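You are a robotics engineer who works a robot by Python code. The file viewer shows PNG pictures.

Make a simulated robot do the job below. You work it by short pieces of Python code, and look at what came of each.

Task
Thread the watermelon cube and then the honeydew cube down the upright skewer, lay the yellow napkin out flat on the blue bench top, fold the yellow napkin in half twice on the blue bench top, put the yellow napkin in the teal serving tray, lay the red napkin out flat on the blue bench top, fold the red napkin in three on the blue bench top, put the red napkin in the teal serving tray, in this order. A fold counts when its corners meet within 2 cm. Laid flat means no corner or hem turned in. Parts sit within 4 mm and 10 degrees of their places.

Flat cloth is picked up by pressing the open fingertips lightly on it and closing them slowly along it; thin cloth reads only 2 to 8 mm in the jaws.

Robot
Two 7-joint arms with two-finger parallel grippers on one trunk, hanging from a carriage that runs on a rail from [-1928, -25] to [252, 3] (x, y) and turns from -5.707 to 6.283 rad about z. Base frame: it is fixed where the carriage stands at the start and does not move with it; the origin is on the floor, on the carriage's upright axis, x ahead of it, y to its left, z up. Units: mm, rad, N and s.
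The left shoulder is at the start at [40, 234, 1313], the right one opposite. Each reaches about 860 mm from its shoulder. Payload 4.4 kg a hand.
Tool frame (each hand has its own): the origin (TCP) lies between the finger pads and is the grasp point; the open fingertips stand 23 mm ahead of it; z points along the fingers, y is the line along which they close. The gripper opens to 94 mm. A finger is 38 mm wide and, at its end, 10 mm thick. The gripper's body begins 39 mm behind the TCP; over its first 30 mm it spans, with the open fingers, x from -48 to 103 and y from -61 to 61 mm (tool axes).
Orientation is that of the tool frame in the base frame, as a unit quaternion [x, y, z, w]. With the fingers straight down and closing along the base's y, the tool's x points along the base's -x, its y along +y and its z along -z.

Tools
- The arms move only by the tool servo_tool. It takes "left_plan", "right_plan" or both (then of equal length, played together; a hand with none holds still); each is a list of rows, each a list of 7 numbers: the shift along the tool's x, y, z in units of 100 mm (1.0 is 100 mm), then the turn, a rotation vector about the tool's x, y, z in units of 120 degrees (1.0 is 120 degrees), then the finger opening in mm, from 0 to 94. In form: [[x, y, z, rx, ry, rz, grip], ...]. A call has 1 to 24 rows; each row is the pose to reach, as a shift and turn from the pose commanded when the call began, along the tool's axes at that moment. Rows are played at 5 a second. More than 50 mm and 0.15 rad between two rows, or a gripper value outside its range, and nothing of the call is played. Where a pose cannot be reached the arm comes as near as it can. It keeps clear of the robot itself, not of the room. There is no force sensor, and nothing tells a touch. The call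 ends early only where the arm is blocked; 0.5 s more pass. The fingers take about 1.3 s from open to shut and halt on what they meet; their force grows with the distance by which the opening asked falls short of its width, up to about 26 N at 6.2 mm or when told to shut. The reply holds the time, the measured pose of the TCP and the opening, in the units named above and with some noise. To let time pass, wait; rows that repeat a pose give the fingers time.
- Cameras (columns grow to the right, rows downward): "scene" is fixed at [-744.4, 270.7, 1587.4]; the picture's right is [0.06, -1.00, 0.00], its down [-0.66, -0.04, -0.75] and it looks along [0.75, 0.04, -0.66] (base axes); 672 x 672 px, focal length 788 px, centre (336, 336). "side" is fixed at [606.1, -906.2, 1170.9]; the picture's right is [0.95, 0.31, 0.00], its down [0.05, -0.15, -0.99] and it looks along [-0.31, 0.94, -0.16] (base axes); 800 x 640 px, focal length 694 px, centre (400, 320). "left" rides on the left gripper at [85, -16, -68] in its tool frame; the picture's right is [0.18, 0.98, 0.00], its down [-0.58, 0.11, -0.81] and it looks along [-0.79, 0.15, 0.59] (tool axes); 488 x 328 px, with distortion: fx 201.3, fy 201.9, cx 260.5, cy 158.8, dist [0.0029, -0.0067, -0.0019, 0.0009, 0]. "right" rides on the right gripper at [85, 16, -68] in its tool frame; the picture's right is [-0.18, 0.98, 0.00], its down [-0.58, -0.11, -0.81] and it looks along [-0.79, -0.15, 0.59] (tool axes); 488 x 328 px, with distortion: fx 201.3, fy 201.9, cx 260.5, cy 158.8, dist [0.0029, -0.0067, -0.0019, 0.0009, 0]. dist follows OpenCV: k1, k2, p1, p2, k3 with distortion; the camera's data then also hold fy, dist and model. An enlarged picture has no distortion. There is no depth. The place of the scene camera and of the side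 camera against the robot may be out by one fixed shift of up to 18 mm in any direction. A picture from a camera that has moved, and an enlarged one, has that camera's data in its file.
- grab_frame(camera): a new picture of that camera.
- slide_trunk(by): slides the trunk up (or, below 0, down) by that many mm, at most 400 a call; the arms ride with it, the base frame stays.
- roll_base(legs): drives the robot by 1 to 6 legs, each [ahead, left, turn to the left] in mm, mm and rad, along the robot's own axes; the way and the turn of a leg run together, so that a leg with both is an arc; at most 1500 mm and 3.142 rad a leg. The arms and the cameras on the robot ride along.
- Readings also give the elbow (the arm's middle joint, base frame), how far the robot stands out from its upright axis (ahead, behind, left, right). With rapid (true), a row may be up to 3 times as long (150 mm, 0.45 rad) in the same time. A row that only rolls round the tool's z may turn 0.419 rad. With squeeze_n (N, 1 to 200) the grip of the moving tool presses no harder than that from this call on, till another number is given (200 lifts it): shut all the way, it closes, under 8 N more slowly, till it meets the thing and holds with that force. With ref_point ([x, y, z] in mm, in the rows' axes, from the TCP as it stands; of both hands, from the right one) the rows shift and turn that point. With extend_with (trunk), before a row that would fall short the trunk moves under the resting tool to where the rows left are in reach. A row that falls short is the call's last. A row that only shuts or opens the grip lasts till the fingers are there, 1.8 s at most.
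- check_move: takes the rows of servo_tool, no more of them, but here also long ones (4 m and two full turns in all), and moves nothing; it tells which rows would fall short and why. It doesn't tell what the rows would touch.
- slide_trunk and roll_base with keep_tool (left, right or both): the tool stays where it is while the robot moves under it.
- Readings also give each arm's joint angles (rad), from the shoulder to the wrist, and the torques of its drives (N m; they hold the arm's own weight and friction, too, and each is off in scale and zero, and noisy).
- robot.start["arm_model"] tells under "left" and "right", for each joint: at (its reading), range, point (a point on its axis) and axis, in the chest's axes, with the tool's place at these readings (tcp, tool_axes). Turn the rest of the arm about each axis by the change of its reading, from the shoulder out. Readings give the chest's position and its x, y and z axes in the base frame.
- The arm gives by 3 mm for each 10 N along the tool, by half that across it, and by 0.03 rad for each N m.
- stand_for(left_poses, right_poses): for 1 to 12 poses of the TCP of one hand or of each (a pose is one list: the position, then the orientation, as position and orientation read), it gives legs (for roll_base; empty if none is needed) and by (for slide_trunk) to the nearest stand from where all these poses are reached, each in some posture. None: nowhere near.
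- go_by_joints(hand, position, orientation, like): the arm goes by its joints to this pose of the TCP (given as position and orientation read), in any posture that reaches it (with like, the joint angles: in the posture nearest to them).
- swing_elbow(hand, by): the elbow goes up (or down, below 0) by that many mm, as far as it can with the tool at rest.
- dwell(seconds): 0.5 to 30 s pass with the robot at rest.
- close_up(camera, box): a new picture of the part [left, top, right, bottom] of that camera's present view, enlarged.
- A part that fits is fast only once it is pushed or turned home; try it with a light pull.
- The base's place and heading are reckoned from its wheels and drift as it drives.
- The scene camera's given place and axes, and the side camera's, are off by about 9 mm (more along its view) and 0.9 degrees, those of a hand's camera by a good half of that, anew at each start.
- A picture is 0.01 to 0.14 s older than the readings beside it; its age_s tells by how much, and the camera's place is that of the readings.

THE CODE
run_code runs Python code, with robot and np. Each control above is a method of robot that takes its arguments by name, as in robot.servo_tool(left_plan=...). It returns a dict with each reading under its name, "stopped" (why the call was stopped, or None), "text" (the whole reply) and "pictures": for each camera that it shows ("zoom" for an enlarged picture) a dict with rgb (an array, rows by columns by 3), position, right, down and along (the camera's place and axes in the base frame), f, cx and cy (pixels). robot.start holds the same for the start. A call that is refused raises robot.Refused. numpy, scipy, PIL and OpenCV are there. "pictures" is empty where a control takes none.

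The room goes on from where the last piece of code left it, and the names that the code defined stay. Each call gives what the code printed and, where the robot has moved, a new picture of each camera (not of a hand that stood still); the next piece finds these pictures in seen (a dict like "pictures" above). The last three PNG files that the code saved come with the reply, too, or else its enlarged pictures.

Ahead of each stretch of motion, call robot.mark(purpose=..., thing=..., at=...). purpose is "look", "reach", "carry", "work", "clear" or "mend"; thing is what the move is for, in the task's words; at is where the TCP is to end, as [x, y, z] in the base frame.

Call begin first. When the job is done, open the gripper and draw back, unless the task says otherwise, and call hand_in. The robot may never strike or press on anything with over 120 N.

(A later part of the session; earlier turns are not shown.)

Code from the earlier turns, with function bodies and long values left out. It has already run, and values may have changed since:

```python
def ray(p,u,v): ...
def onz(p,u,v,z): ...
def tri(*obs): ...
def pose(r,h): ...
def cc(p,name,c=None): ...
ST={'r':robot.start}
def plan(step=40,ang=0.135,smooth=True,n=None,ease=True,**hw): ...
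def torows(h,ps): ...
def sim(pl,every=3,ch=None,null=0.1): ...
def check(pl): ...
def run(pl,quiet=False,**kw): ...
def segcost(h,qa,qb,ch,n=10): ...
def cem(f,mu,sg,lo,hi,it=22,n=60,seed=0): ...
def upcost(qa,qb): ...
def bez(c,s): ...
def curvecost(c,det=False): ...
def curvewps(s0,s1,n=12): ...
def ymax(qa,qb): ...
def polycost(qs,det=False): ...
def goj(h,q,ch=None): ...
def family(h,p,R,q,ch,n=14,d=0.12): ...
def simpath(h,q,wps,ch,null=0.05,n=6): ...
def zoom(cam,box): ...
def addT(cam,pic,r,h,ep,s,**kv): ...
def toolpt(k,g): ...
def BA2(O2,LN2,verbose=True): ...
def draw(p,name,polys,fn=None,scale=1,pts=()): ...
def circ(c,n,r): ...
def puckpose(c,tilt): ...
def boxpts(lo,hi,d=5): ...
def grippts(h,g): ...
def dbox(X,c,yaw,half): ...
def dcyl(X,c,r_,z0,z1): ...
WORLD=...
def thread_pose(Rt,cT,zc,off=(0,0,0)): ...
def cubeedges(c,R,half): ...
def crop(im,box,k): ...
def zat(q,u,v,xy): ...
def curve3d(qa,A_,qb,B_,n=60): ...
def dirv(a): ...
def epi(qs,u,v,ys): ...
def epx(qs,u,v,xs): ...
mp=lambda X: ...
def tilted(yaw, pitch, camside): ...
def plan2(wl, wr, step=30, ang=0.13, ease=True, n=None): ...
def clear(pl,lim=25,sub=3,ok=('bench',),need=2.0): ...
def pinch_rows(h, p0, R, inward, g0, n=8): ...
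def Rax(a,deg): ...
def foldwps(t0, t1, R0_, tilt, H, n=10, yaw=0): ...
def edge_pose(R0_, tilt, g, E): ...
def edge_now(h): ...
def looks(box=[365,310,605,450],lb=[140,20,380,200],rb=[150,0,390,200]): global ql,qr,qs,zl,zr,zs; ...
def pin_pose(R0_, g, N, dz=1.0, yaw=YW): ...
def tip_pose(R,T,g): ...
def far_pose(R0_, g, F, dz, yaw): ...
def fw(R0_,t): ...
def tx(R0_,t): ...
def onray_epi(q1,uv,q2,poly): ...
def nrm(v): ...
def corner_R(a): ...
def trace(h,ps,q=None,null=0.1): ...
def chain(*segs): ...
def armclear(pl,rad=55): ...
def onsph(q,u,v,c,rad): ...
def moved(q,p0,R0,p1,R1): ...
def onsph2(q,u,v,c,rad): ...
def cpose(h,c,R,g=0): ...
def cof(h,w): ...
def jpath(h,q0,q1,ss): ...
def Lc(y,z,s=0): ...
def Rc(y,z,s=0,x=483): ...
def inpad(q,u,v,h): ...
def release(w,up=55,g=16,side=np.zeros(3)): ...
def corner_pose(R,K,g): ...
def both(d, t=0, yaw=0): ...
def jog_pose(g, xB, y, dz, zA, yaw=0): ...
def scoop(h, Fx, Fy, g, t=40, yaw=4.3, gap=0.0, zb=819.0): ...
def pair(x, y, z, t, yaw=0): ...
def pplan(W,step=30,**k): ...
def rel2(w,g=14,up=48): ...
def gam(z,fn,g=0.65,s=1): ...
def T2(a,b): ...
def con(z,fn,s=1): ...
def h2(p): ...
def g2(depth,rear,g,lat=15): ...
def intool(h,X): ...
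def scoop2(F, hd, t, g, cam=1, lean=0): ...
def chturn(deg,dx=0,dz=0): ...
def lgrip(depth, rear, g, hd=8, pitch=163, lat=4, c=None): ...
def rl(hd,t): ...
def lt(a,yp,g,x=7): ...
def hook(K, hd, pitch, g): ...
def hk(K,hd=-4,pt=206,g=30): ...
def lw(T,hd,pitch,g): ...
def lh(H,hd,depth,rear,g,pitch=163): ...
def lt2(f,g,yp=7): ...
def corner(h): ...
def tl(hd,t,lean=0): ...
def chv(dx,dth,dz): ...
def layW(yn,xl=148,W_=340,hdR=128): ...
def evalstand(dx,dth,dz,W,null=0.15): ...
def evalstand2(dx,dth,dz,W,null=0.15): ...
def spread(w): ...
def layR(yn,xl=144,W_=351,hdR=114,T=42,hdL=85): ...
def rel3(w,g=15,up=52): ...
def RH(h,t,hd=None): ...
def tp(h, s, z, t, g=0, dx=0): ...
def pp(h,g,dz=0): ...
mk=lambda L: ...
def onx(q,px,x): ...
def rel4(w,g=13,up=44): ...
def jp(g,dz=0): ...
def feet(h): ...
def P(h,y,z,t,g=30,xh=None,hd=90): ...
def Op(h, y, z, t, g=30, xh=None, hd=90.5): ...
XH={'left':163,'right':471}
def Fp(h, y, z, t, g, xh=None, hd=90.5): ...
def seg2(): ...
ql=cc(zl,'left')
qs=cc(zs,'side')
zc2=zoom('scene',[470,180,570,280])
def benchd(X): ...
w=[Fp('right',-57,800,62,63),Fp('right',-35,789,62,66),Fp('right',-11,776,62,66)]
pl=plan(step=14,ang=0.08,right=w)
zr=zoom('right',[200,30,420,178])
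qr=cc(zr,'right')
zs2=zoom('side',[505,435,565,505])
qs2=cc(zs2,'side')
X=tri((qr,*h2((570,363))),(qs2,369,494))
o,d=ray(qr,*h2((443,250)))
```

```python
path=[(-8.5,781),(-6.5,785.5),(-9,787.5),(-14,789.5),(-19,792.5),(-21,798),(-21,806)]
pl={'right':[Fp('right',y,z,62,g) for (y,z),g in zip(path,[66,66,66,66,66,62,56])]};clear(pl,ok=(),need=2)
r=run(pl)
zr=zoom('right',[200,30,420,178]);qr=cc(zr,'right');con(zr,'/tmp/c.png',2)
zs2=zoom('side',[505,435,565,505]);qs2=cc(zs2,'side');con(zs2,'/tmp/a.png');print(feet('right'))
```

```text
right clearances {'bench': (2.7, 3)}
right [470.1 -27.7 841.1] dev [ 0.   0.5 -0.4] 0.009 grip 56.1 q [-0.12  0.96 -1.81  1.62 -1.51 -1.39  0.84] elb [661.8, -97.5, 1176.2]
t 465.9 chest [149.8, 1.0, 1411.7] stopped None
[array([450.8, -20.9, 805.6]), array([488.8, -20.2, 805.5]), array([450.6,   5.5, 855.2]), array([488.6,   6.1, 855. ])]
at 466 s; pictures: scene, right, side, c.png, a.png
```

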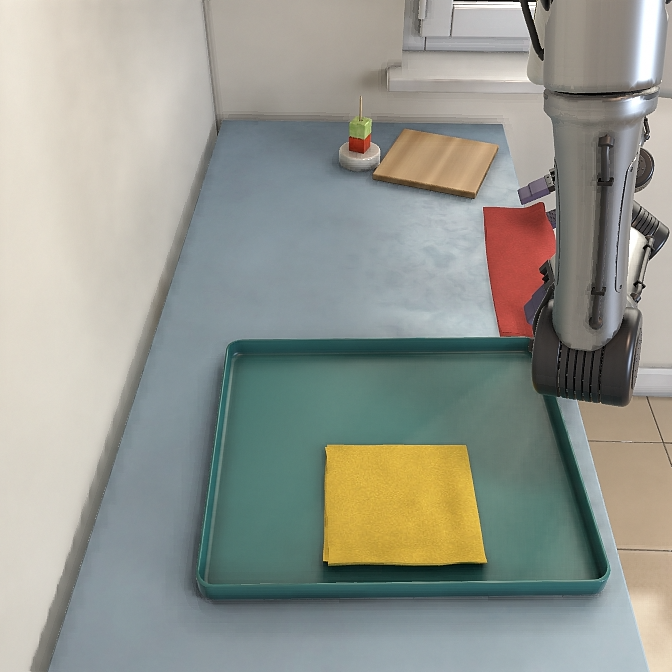

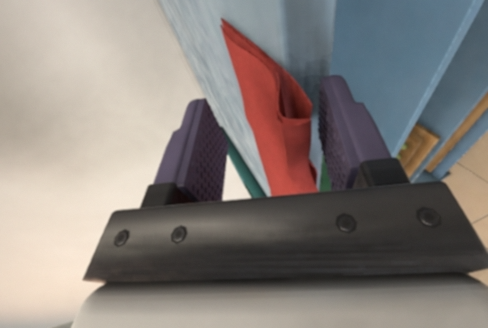

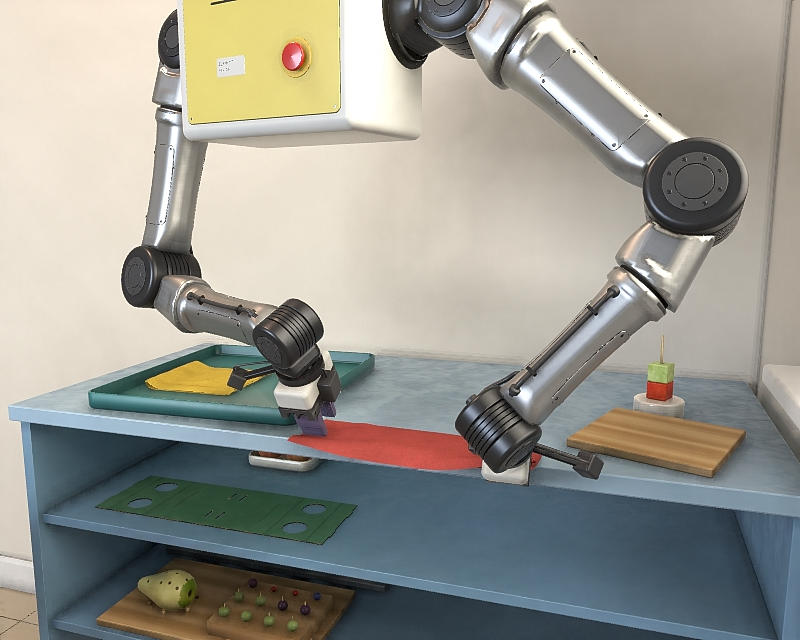

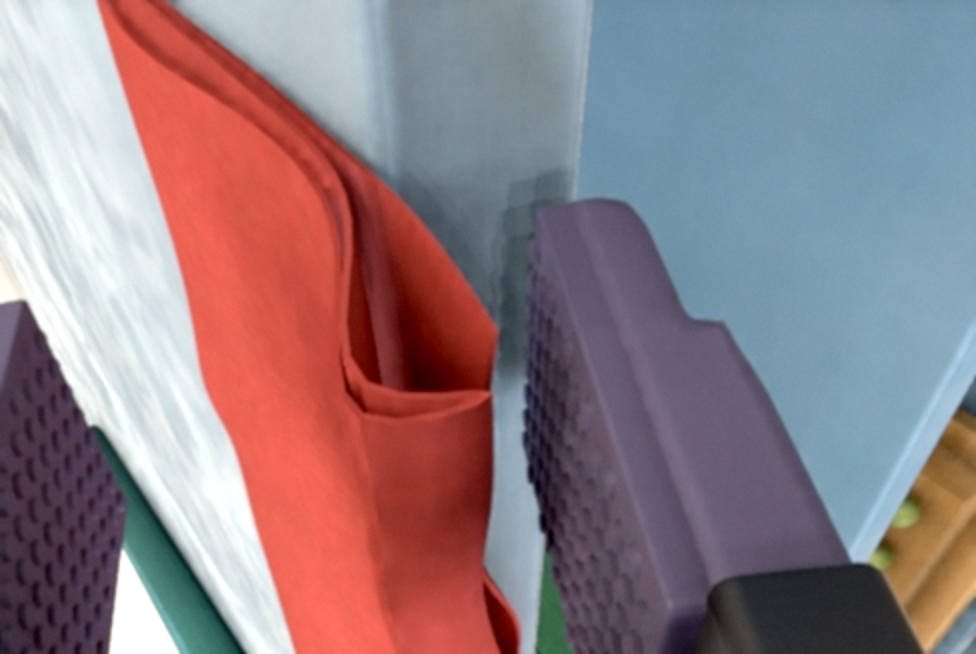

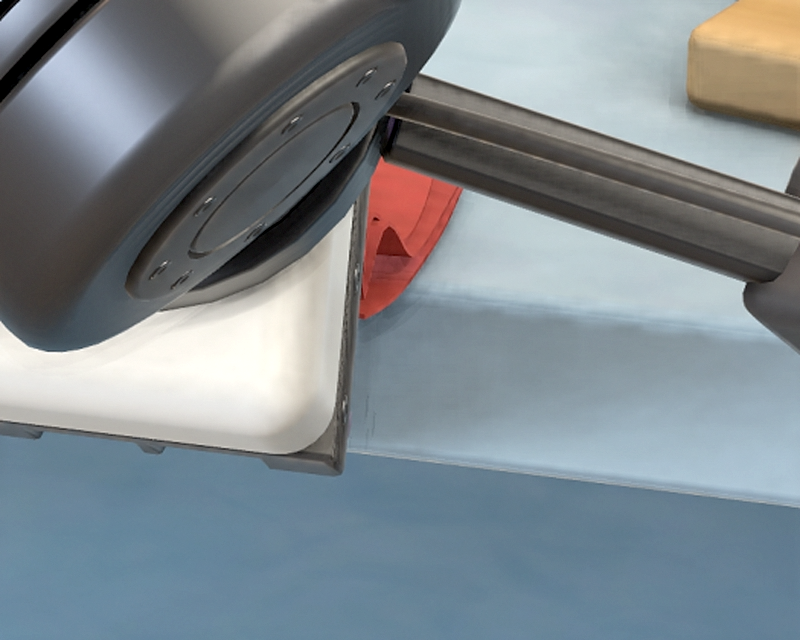

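```python
for x in(489,492):
    print(x,[(nm,onx(qr,h2(c),x).round(1).tolist(),intool('right',onx(qr,h2(c),x)).tolist()) for nm,c in[('corner',(499,332)),('ridge',(490,392)),('kink',(350,370)),('arch',(347,215))]])
print(tri((qr,*h2((499,332))),(qs2,362,319)))
zc2=zoom('scene',[470,175,570,275]);qc2=cc(zc2,'scene');con(zc2,'/tmp/b.png')
zr=zoom('right',[260,60,360,127]);qr=cc(zr,'right');con(zr,'/tmp/c.png',2)
```

```text
489 [('corner', [489.0, -34.7, 823.0], [18.9, 19.4, 21.0]), ('ridge', [489.0, -40.6, 828.3], [18.7, 17.4, 28.7]), ('kink', [489.0, -29.9, 836.6], [18.9, 5.1, 23.2]), ('arch', [489.0, -8.5, 823.8], [19.3, 6.3, -1.8])]
492 [('corner', [492.0, -37.4, 825.1], [21.8, 18.8, 24.4]), ('ridge', [492.0, -43.0, 830.2], [21.7, 16.9, 31.7]), ('kink', [492.0, -32.9, 838.0], [21.8, 5.3, 26.5]), ('arch', [492.0, -12.5, 825.9], [22.2, 6.4, 2.8])]
(array([492. , -37.4, 823.4]), array([1.5, 1.5]))
at 466 s; pictures: b.png, c.png
```

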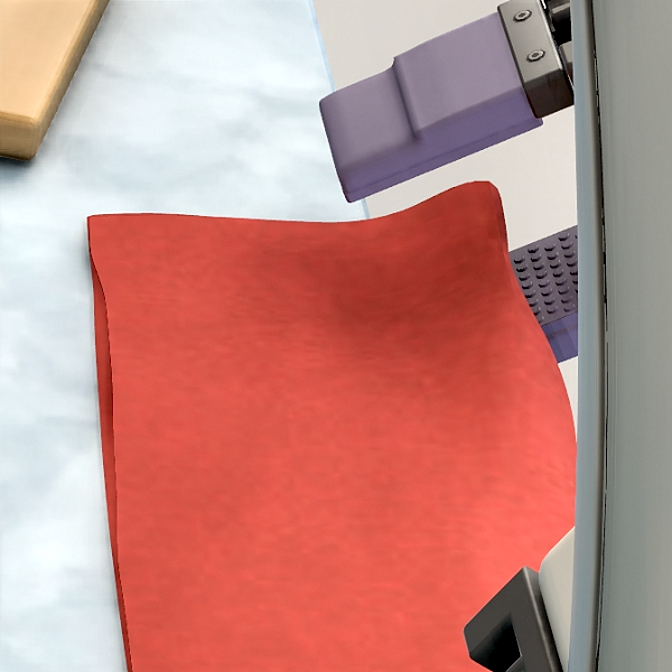

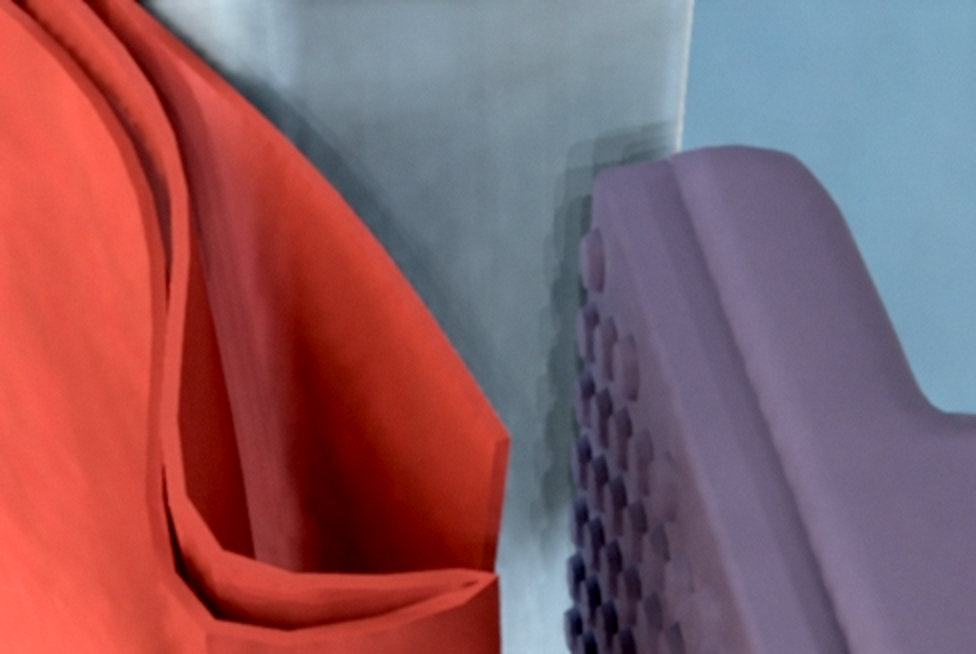

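```python
w=[Fp('right',-20.5,811,71,46),Fp('right',-20,816,80,34),Fp('right',-19.5,818,84,22),Fp('right',-19.5,818.5,84,15)]
pl=plan(step=6,ang=0.07,right=w,ease=False);clear(pl,ok=(),need=2);armclear(pl,72);check(pl);print(len(pl['right']))
r=run(pl)
zr=zoom('right',[200,40,340,134]);qr=cc(zr,'right');con(zr,'/tmp/c.png',2)
zc2=zoom('scene',[470,175,570,275]);qc2=cc(zc2,'scene');con(zc2,'/tmp/b.png');print(feet('right'))
```

```text
right clearances {'bench': (3.5, 6)}
right margin 0.36 err 0.0 dq 0.07 end [-0.29  0.78 -1.59  1.25 -1.84 -1.65  1.05] forearm {}
every row is in reach
7
right [470.6 -42.3 828.5] dev [ 0.4 -0.7  0.1] 0.004 grip 14.7 q [-0.19  0.77 -1.77  1.24 -1.74 -1.74  1.03] elb [606.9, -114.5, 1127.2]
t 467.9 chest [149.7, 1.0, 1411.7] stopped None
[array([451.4, -20.4, 818.8]), array([489.4, -20. , 818.9]), array([451.3, -18.9, 833.4]), array([489.3, -18.4, 833.5])]
at 468 s; pictures: scene, right, side, c.png, b.png
```

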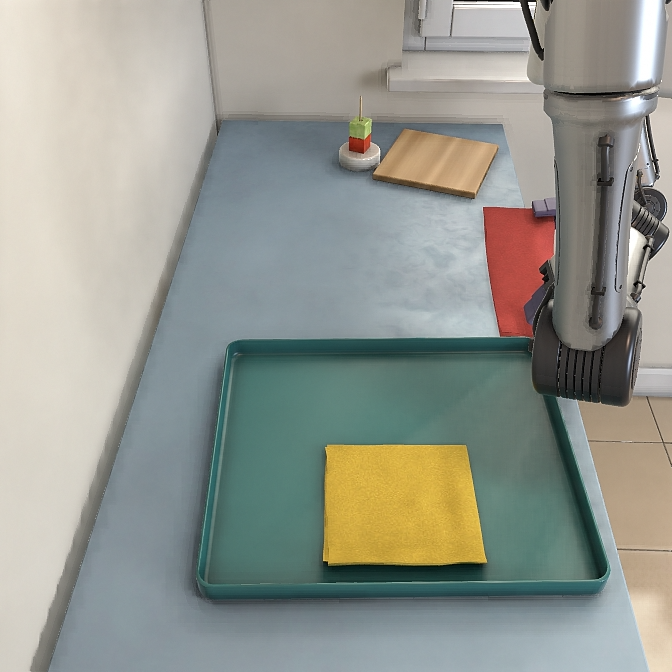

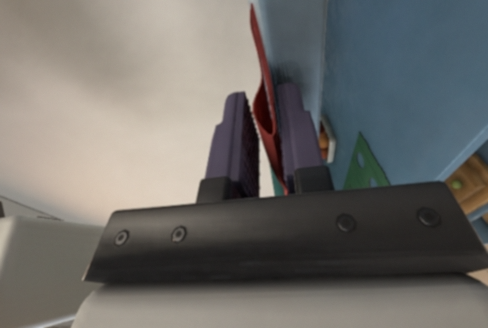

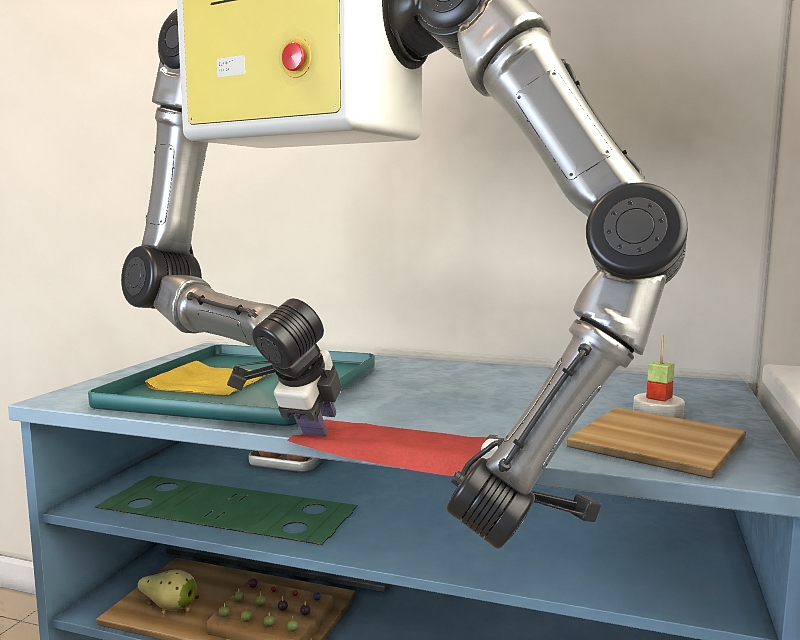

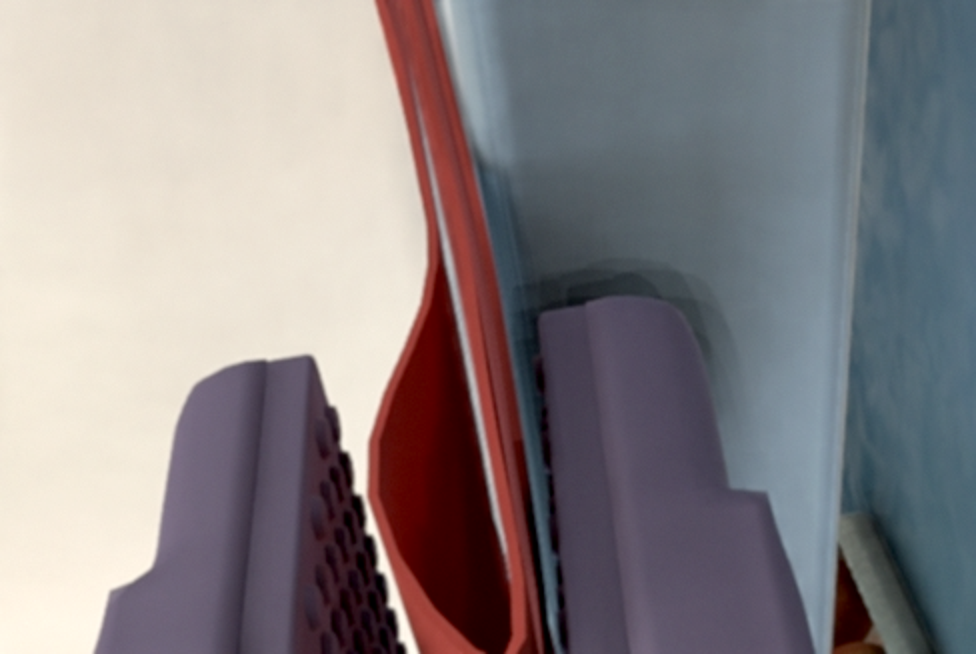

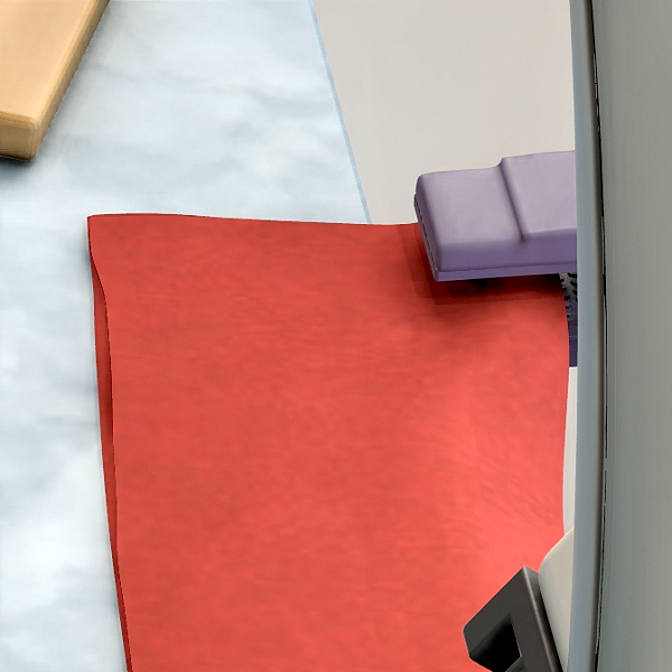

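```python
zr=zoom('right',[200,80,340,174]);qr=cc(zr,'right');con(zr,'/tmp/a.png',2)
pl={'right':[(*Fp('right',-19.5,818.7,84,g)[:2],gc) for g,gc in((14,9),(10,4),(6,0),(3,0),(3,0))]}
r=run(pl)
zr=zoom('right',[200,80,340,174]);qr=cc(zr,'right');con(zr,'/tmp/c.png',2)
zc2=zoom('scene',[470,175,570,275]);qc2=cc(zc2,'scene');con(zc2,'/tmp/b.png');print(feet('right'))
```

```text
right [472.4 -44.4 822. ] dev [ 2.2 -2.2 -0.6] 0.007 grip 3.8 q [-0.18  0.75 -1.8   1.2  -1.72 -1.75  1.05] elb [601.0, -111.4, 1122.3]
t 469.4 chest [150.6, 2.6, 1412.9] stopped None
[array([453.1, -22. , 817.8]), array([491.1, -21.4, 817.8]), array([453.1, -21.6, 821.5]), array([491.1, -21.1, 821.6])]
at 469 s; pictures: scene, right, side, a.png, c.png, b.png
```

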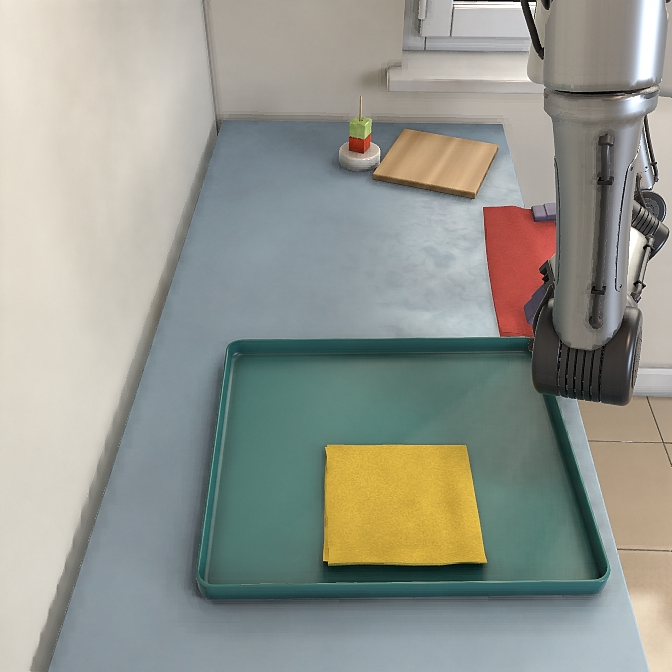

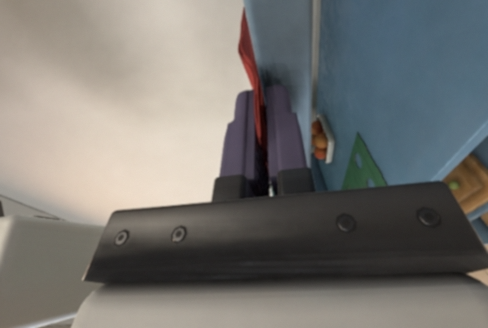

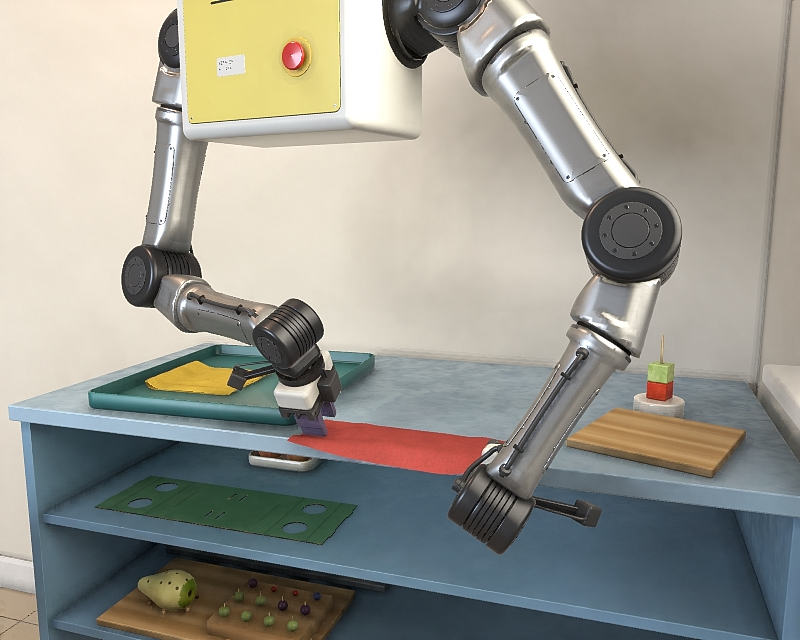

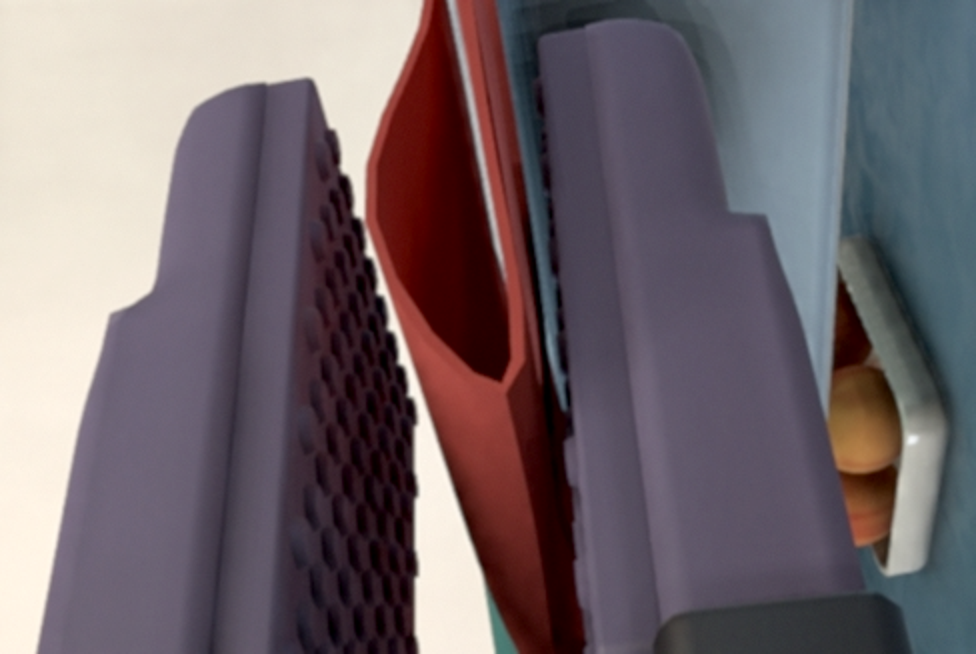

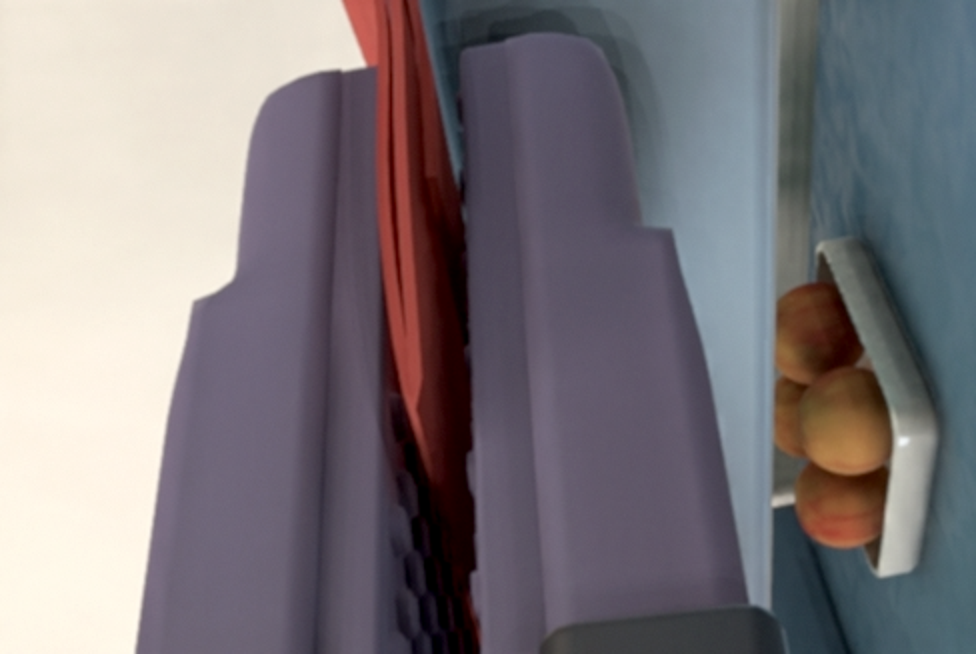

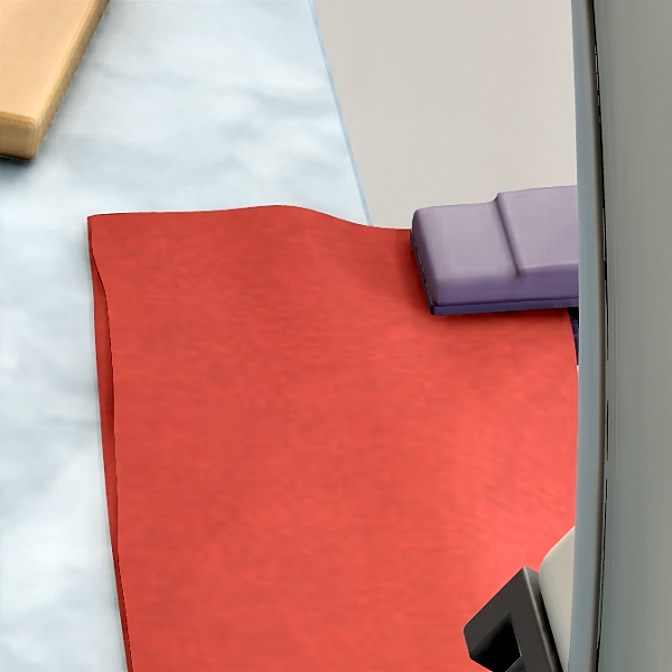

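```python
XH['left']=165
w=[Op('left',-6,829,33),Fp('left',-26,845,46,34),Fp('left',-64,833,62,42),Fp('left',-72,806,76,46)]
pl=plan(step=16,ang=0.1,left=w);clear(pl);armclear(pl,72);check(pl)
allp=chain(lambda:pl,lambda:plan(step=10,left=[Fp('left',-45,794,78,46),Fp('left',-22,792,78,46)]),lambda:plan(step=10,left=[Fp('left',-22,818,82,3)]));armclear(allp,72);sim(allp,3)
```

```text
left clearances {'bench': (2.0, 1)}
left margin 0.15 err 0.0 dq 0.17 end [-0.5  -0.13 -1.52  0.71 -1.66 -1.85  0.8 ] forearm {}
every row is in reach
left margin 0.15 err 0.0 dq 0.17 end [-0.47 -0.14 -1.35  0.67 -1.83 -1.82  0.83] forearm {}
left 18 rows
  2 [165.  -21.1 872.5] e0.0 m0.26 [-0.28  0.19 -1.7   1.61 -0.99 -1.75  0.35] [-129.9   -6.5 1054.3]
  5 [165.1 -66.7 866.2] e0.0 m0.24 [-0.43  0.09 -1.65  1.3  -1.35 -1.77  0.49] [-104.2  -65.1 1071.9]
  8 [165.1 -87.9 839.7] e0.0 m0.17 [-0.49 -0.09 -1.55  0.82 -1.62 -1.84  0.74] [ -44.1  -94.6 1086.2]
  11 [165.2 -76.9 826.2] e0.0 m0.18 [-0.49 -0.14 -1.46  0.68 -1.7  -1.83  0.83] [ -24.4  -94.7 1088.5]
  14 [165.2 -50.6 819.8] e0.0 m0.23 [-0.48 -0.12 -1.39  0.73 -1.76 -1.78  0.81] [ -31.6  -86.5 1083. ]
  17 [165.2 -44.6 822.7] e0.0 m0.19 [-0.47 -0.14 -1.35  0.67 -1.83 -1.82  0.83] [ -22.7  -85.3 1083.6]
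at 469 s; pictures: scene, side
```

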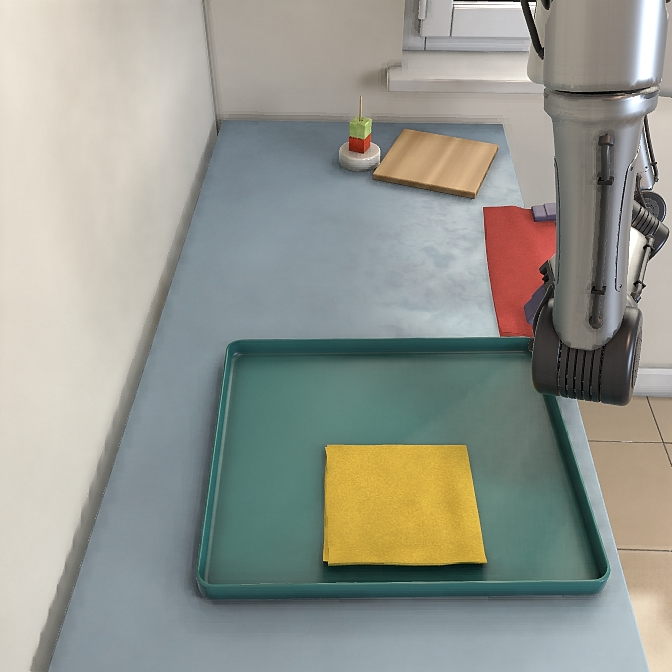

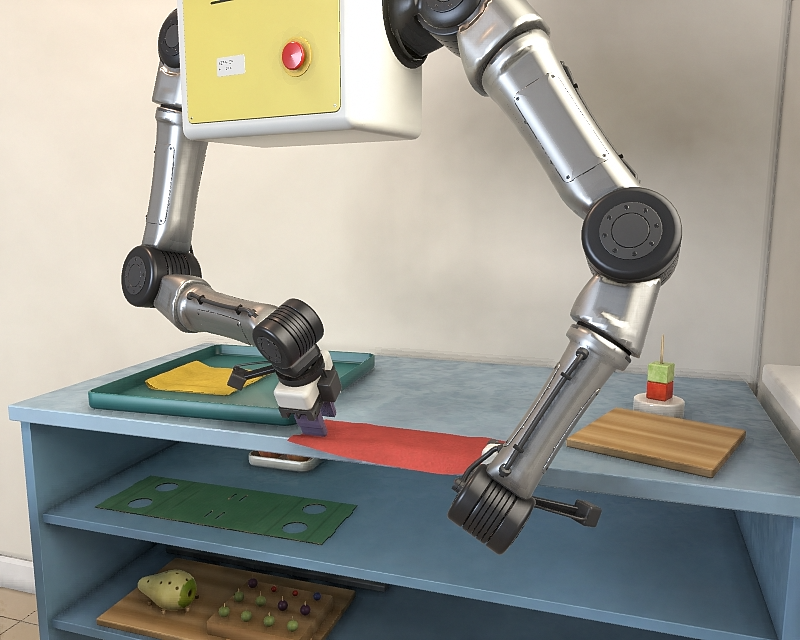

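```python
robot.mark(purpose='reach',thing='red napkin (left end of the overhang)',at=Fp('left',-22,818,82,4)[0].tolist())
r=run(pl)
zl=zoom('left',[150,0,400,168]);ql=cc(zl,'left');con(zl,'/tmp/c.png',2)
zs2=zoom('side',[265,400,365,490]);qs2=cc(zs2,'side');con(zs2,'/tmp/a.png')
zc=zoom('scene',[480,280,590,390]);qc=cc(zc,'scene');con(zc,'/tmp/b.png');print(feet('left'))
```

```text
left [167.9 -90.2 834.9] dev [ 2.8 -1.4  1. ] 0.01 grip 49.1 q [-0.47 -0.13 -1.58  0.72 -1.58 -1.88  0.79] elb [-27.2, -90.2, 1084.6]
t 472.2 chest [150.7, 2.2, 1412.9] stopped None
[array([148.7, -74.3, 805.4]), array([186.7, -73.9, 805.3]), array([148.6, -62. , 852.9]), array([186.6, -61.6, 852.9])]
at 472 s; pictures: scene, left, side, c.png, a.png, b.png
```

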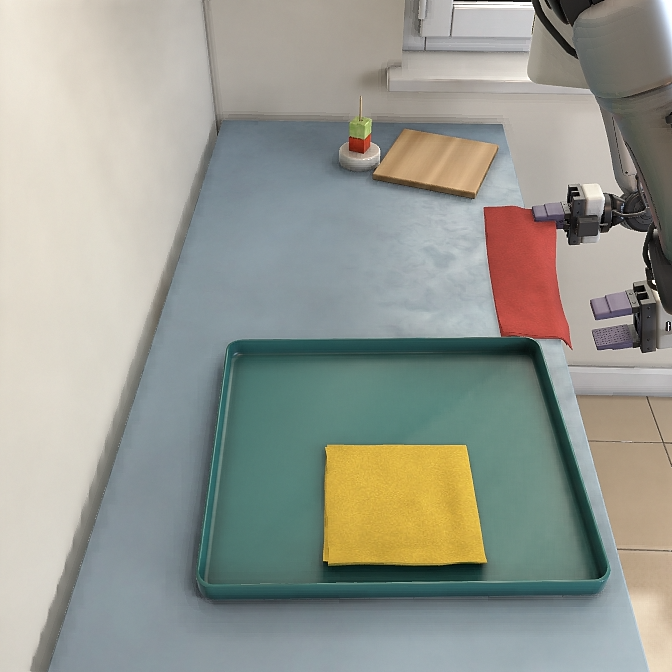

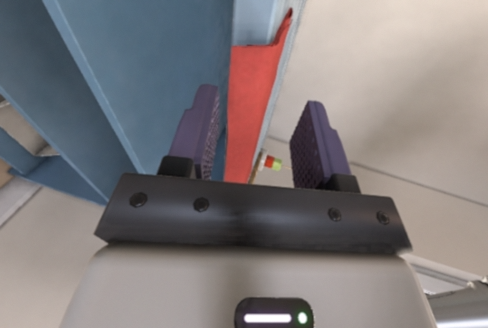

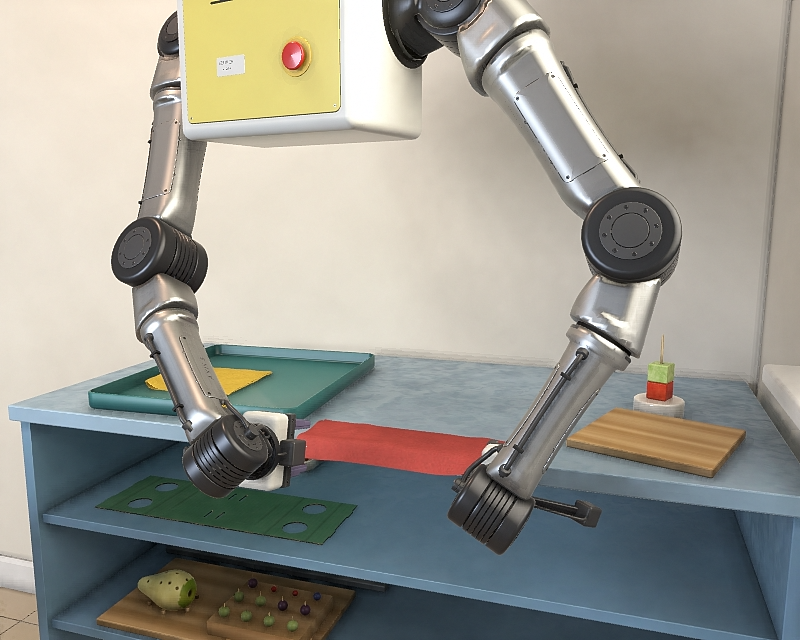

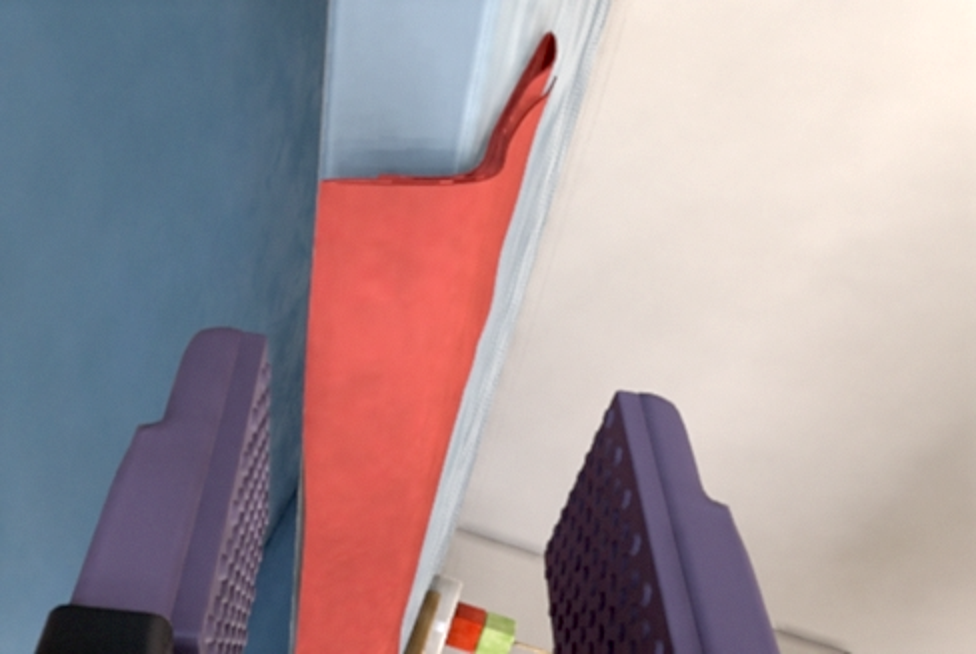

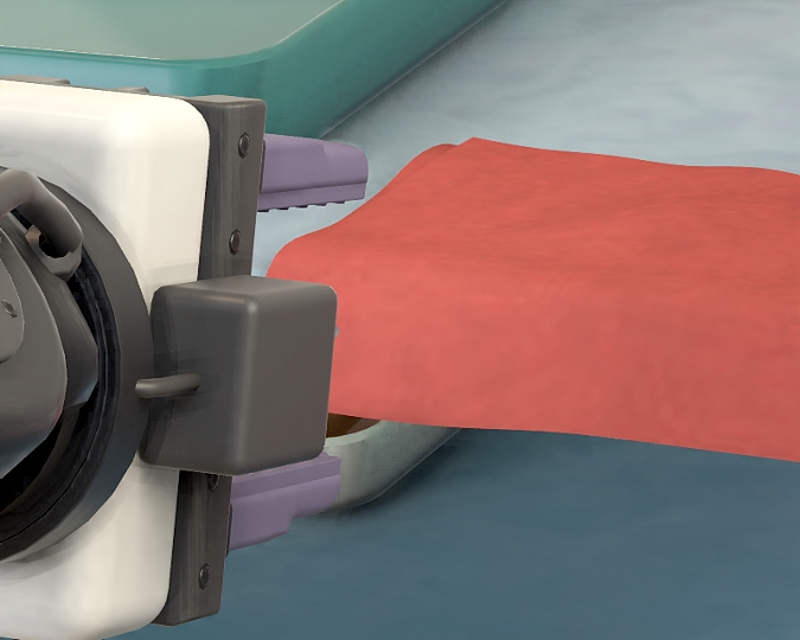

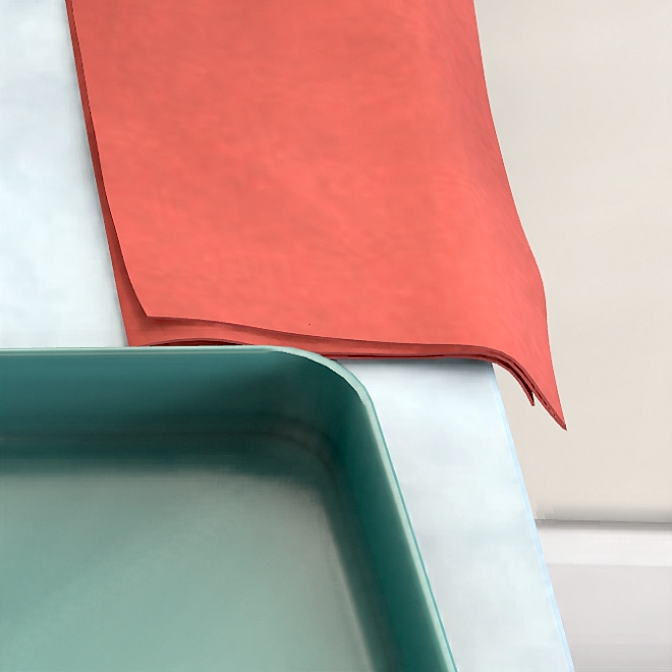

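```python
print('ridge',tri((ql,*h2((320,180))),(qc,567,430)),'corner',tri((ql,*h2((381,177))),(qc,533,406)))
print([onx(ql,h2(c),142).round(1) for c in[(552,33),(500,130),(487,165),(465,180),(430,181),(381,181),(320,180)]])
print('crease',onz(qc,130,348,821),'edge',onz(qc,495,365,818),onz(qc,540,520,818))
o,d=ray(ql,*h2((326,100)));print('low edge',o+d*(-19-o[1])/d[1]);o,d=ray(ql,*h2((478,100)));print('top edge',o+d*(-19-o[1])/d[1])
for p in[(335,415),(500,429),(790,461)]:
    o,d=ray(qs2,*p);print(o+d*(-37-o[1])/d[1])
```

```text
ridge (array([142.5, -39. , 797.9]), array([0.9, 0.9])) corner (array([143.1, -29.6, 805.3]), array([0.5, 0.5]))
[array([142. ,  67.7, 819.7]), array([142. ,   2. , 819.6]), array([142. , -14.6, 820.5]), array([142. , -23. , 818.2]), array([142. , -27.4, 813. ]), array([142. , -32.7, 805.8]), array([142. , -38.7, 797.2])]
crease [142.5  69.3 821. ] edge [143.9 -18.3 818. ] [ 89.6 -19.7 818. ]
low edge [138.  -19.  791.1]
top edge [131.  -19.  817.1]
[164.9 -37.  797. ]
[202.2 -37.  798.7]
[265.7 -37.  799.9]
at 472 s; pictures: none, as the robot has not moved
```

```python
XH['left']=163
w=[Fp('left',-58,798,68,55),Fp('left',-38,789,62,62),Fp('left',-16.5,779,62,62)]
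pl=plan(step=14,ang=0.08,left=w);clear(pl,ok=());armclear(pl,72)
r=run(pl)
zl=zoom('left',[130,30,350,178]);ql=cc(zl,'left');con(zl,'/tmp/c.png',2)
zc=zoom('scene',[510,290,620,400]);qc=cc(zc,'scene');con(zc,'/tmp/b.png');print(feet('left'))
```

```text
left clearances {'bench': (12.2, 7)}
left margin 0.17 err 0.0 dq 0.13 end [-0.48  0.05 -1.38  1.14 -1.55 -1.55  0.58] forearm {}
left [162.9 -21.7 817.8] dev [-0.2  0.6  0.6] 0.014 grip 62.0 q [-0.42  0.06 -1.48  1.15 -1.44 -1.62  0.57] elb [-89.9, -58.8, 1069.6]
t 474.4 chest [150.7, 2.2, 1412.8] stopped None
[array([143.6, -16.6, 779.7]), array([181.5, -16. , 779.4]), array([143.5,  13. , 834.2]), array([181.5,  13.6, 833.9])]
at 475 s; pictures: scene, left, side, c.png, b.png
```

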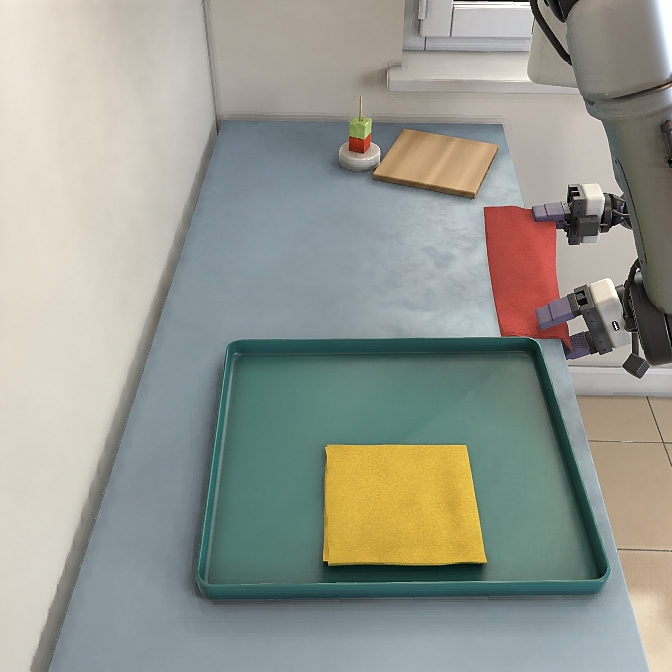

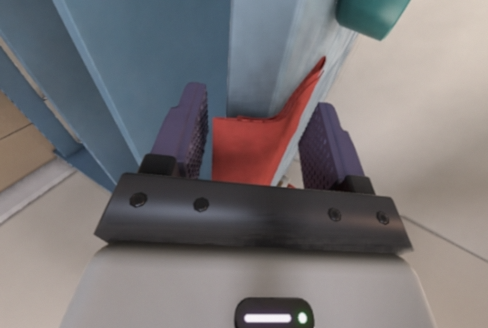

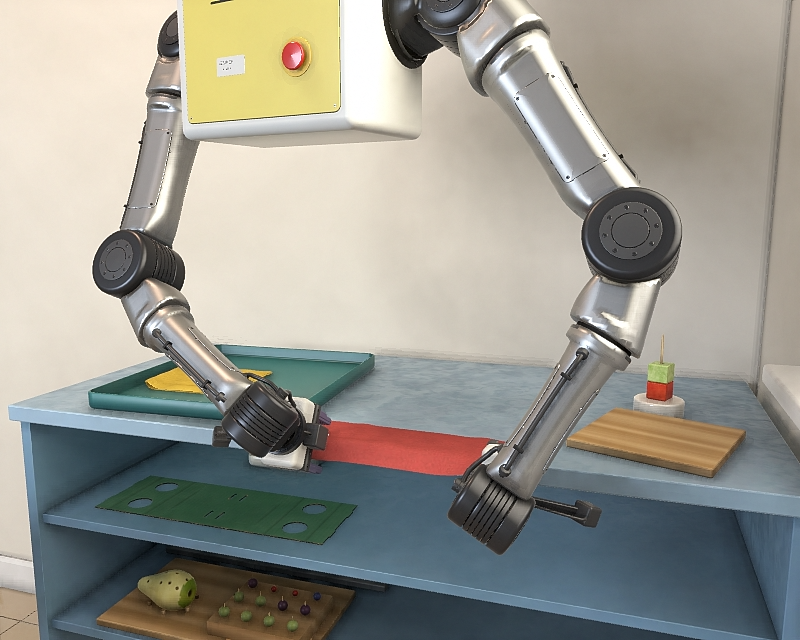

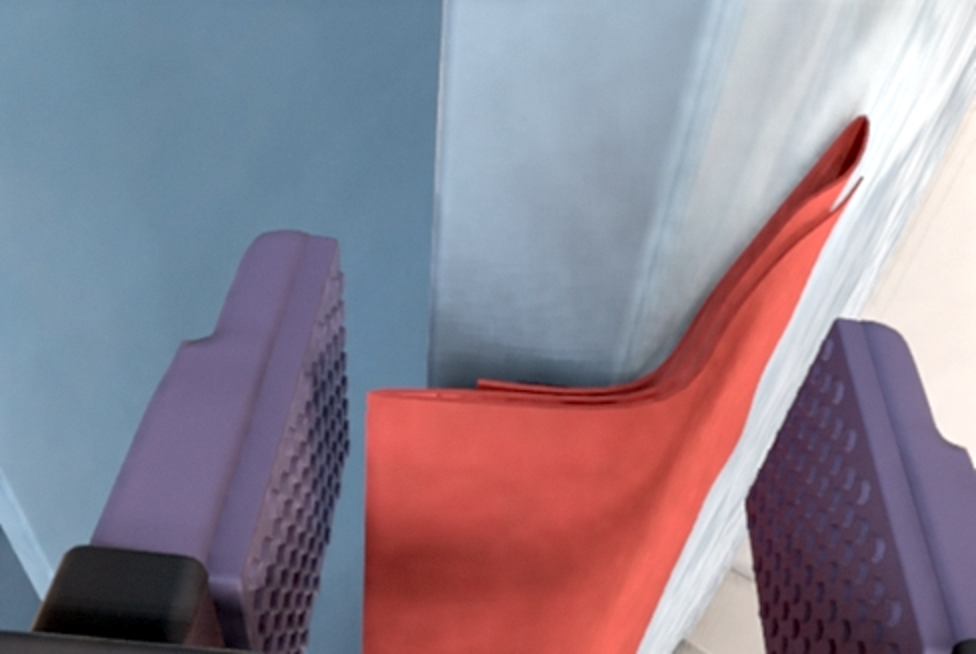

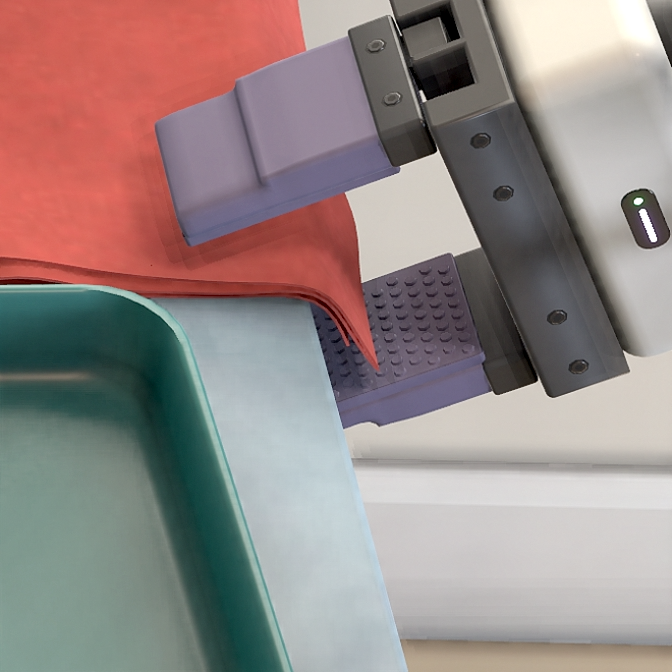

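```python
X=tri((ql,*h2((368,392))),(qc,378,369));print(X,intool('left',X[0]))
X2=tri((ql,*h2((478,381))),(qc,349,346));print(X2,intool('left',X2[0]))
o,d=ray(ql,*h2((430,300)));print('low edge',o+d*(-19-o[1])/d[1]);o,d=ray(ql,*h2((640,300)));print('top edge',o+d*(-19-o[1])/d[1])
```

```text
(array([142.9, -37.7, 797.2]), array([1.1, 1.1])) [ 20.1 -25.8  26.9]
(array([142.5, -29.2, 805. ]), array([0.9, 0.9])) [ 20.5 -14.8  23.1]
low edge [143.7 -19.  791.4]
top edge [130.9 -19.  816.5]
at 475 s; pictures: none, as the robot has not moved
```

```python
path=[(-15,783,62,62),(-14.3,786.5,62,62),(-17.5,787.5,62,62),(-21.8,789.5,62,62),(-24.5,794,62,62),(-26,801,64,58),(-26,808,69,50),(-25,813,75,41),(-23.5,816.5,80,31),(-23,818,82,22)]
pl={'left':[Fp('left',y,z,t,g) for y,z,t,g in path]};clear(pl,ok=(),need=2);armclear(pl,72)
r=run(pl)
zl=zoom('left',[180,50,340,158]);ql=cc(zl,'left');con(zl,'/tmp/c.png',2)
zc=zoom('scene',[510,290,620,400]);qc=cc(zc,'scene');con(zc,'/tmp/b.png');print(feet('left'))
```

```text
left clearances {'bench': (4.3, 10)}
left margin 0.19 err 0.0 dq 0.13 end [-0.48 -0.1  -1.37  0.77 -1.83 -1.81  0.78] forearm {}
left [164.8 -43.9 834. ] dev [1.6 0.3 1.9] 0.011 grip 21.9 q [-0.44 -0.09 -1.48  0.79 -1.72 -1.85  0.75] elb [-42.2, -77.2, 1080.0]
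t 477.1 chest [150.6, 2.2, 1412.4] stopped None
[array([145.5, -23. , 819.8]), array([183.5, -22.6, 819.7]), array([145.6, -19.7, 841.5]), array([183.6, -19.3, 841.3])]
at 477 s; pictures: scene, left, side, c.png, b.png
```

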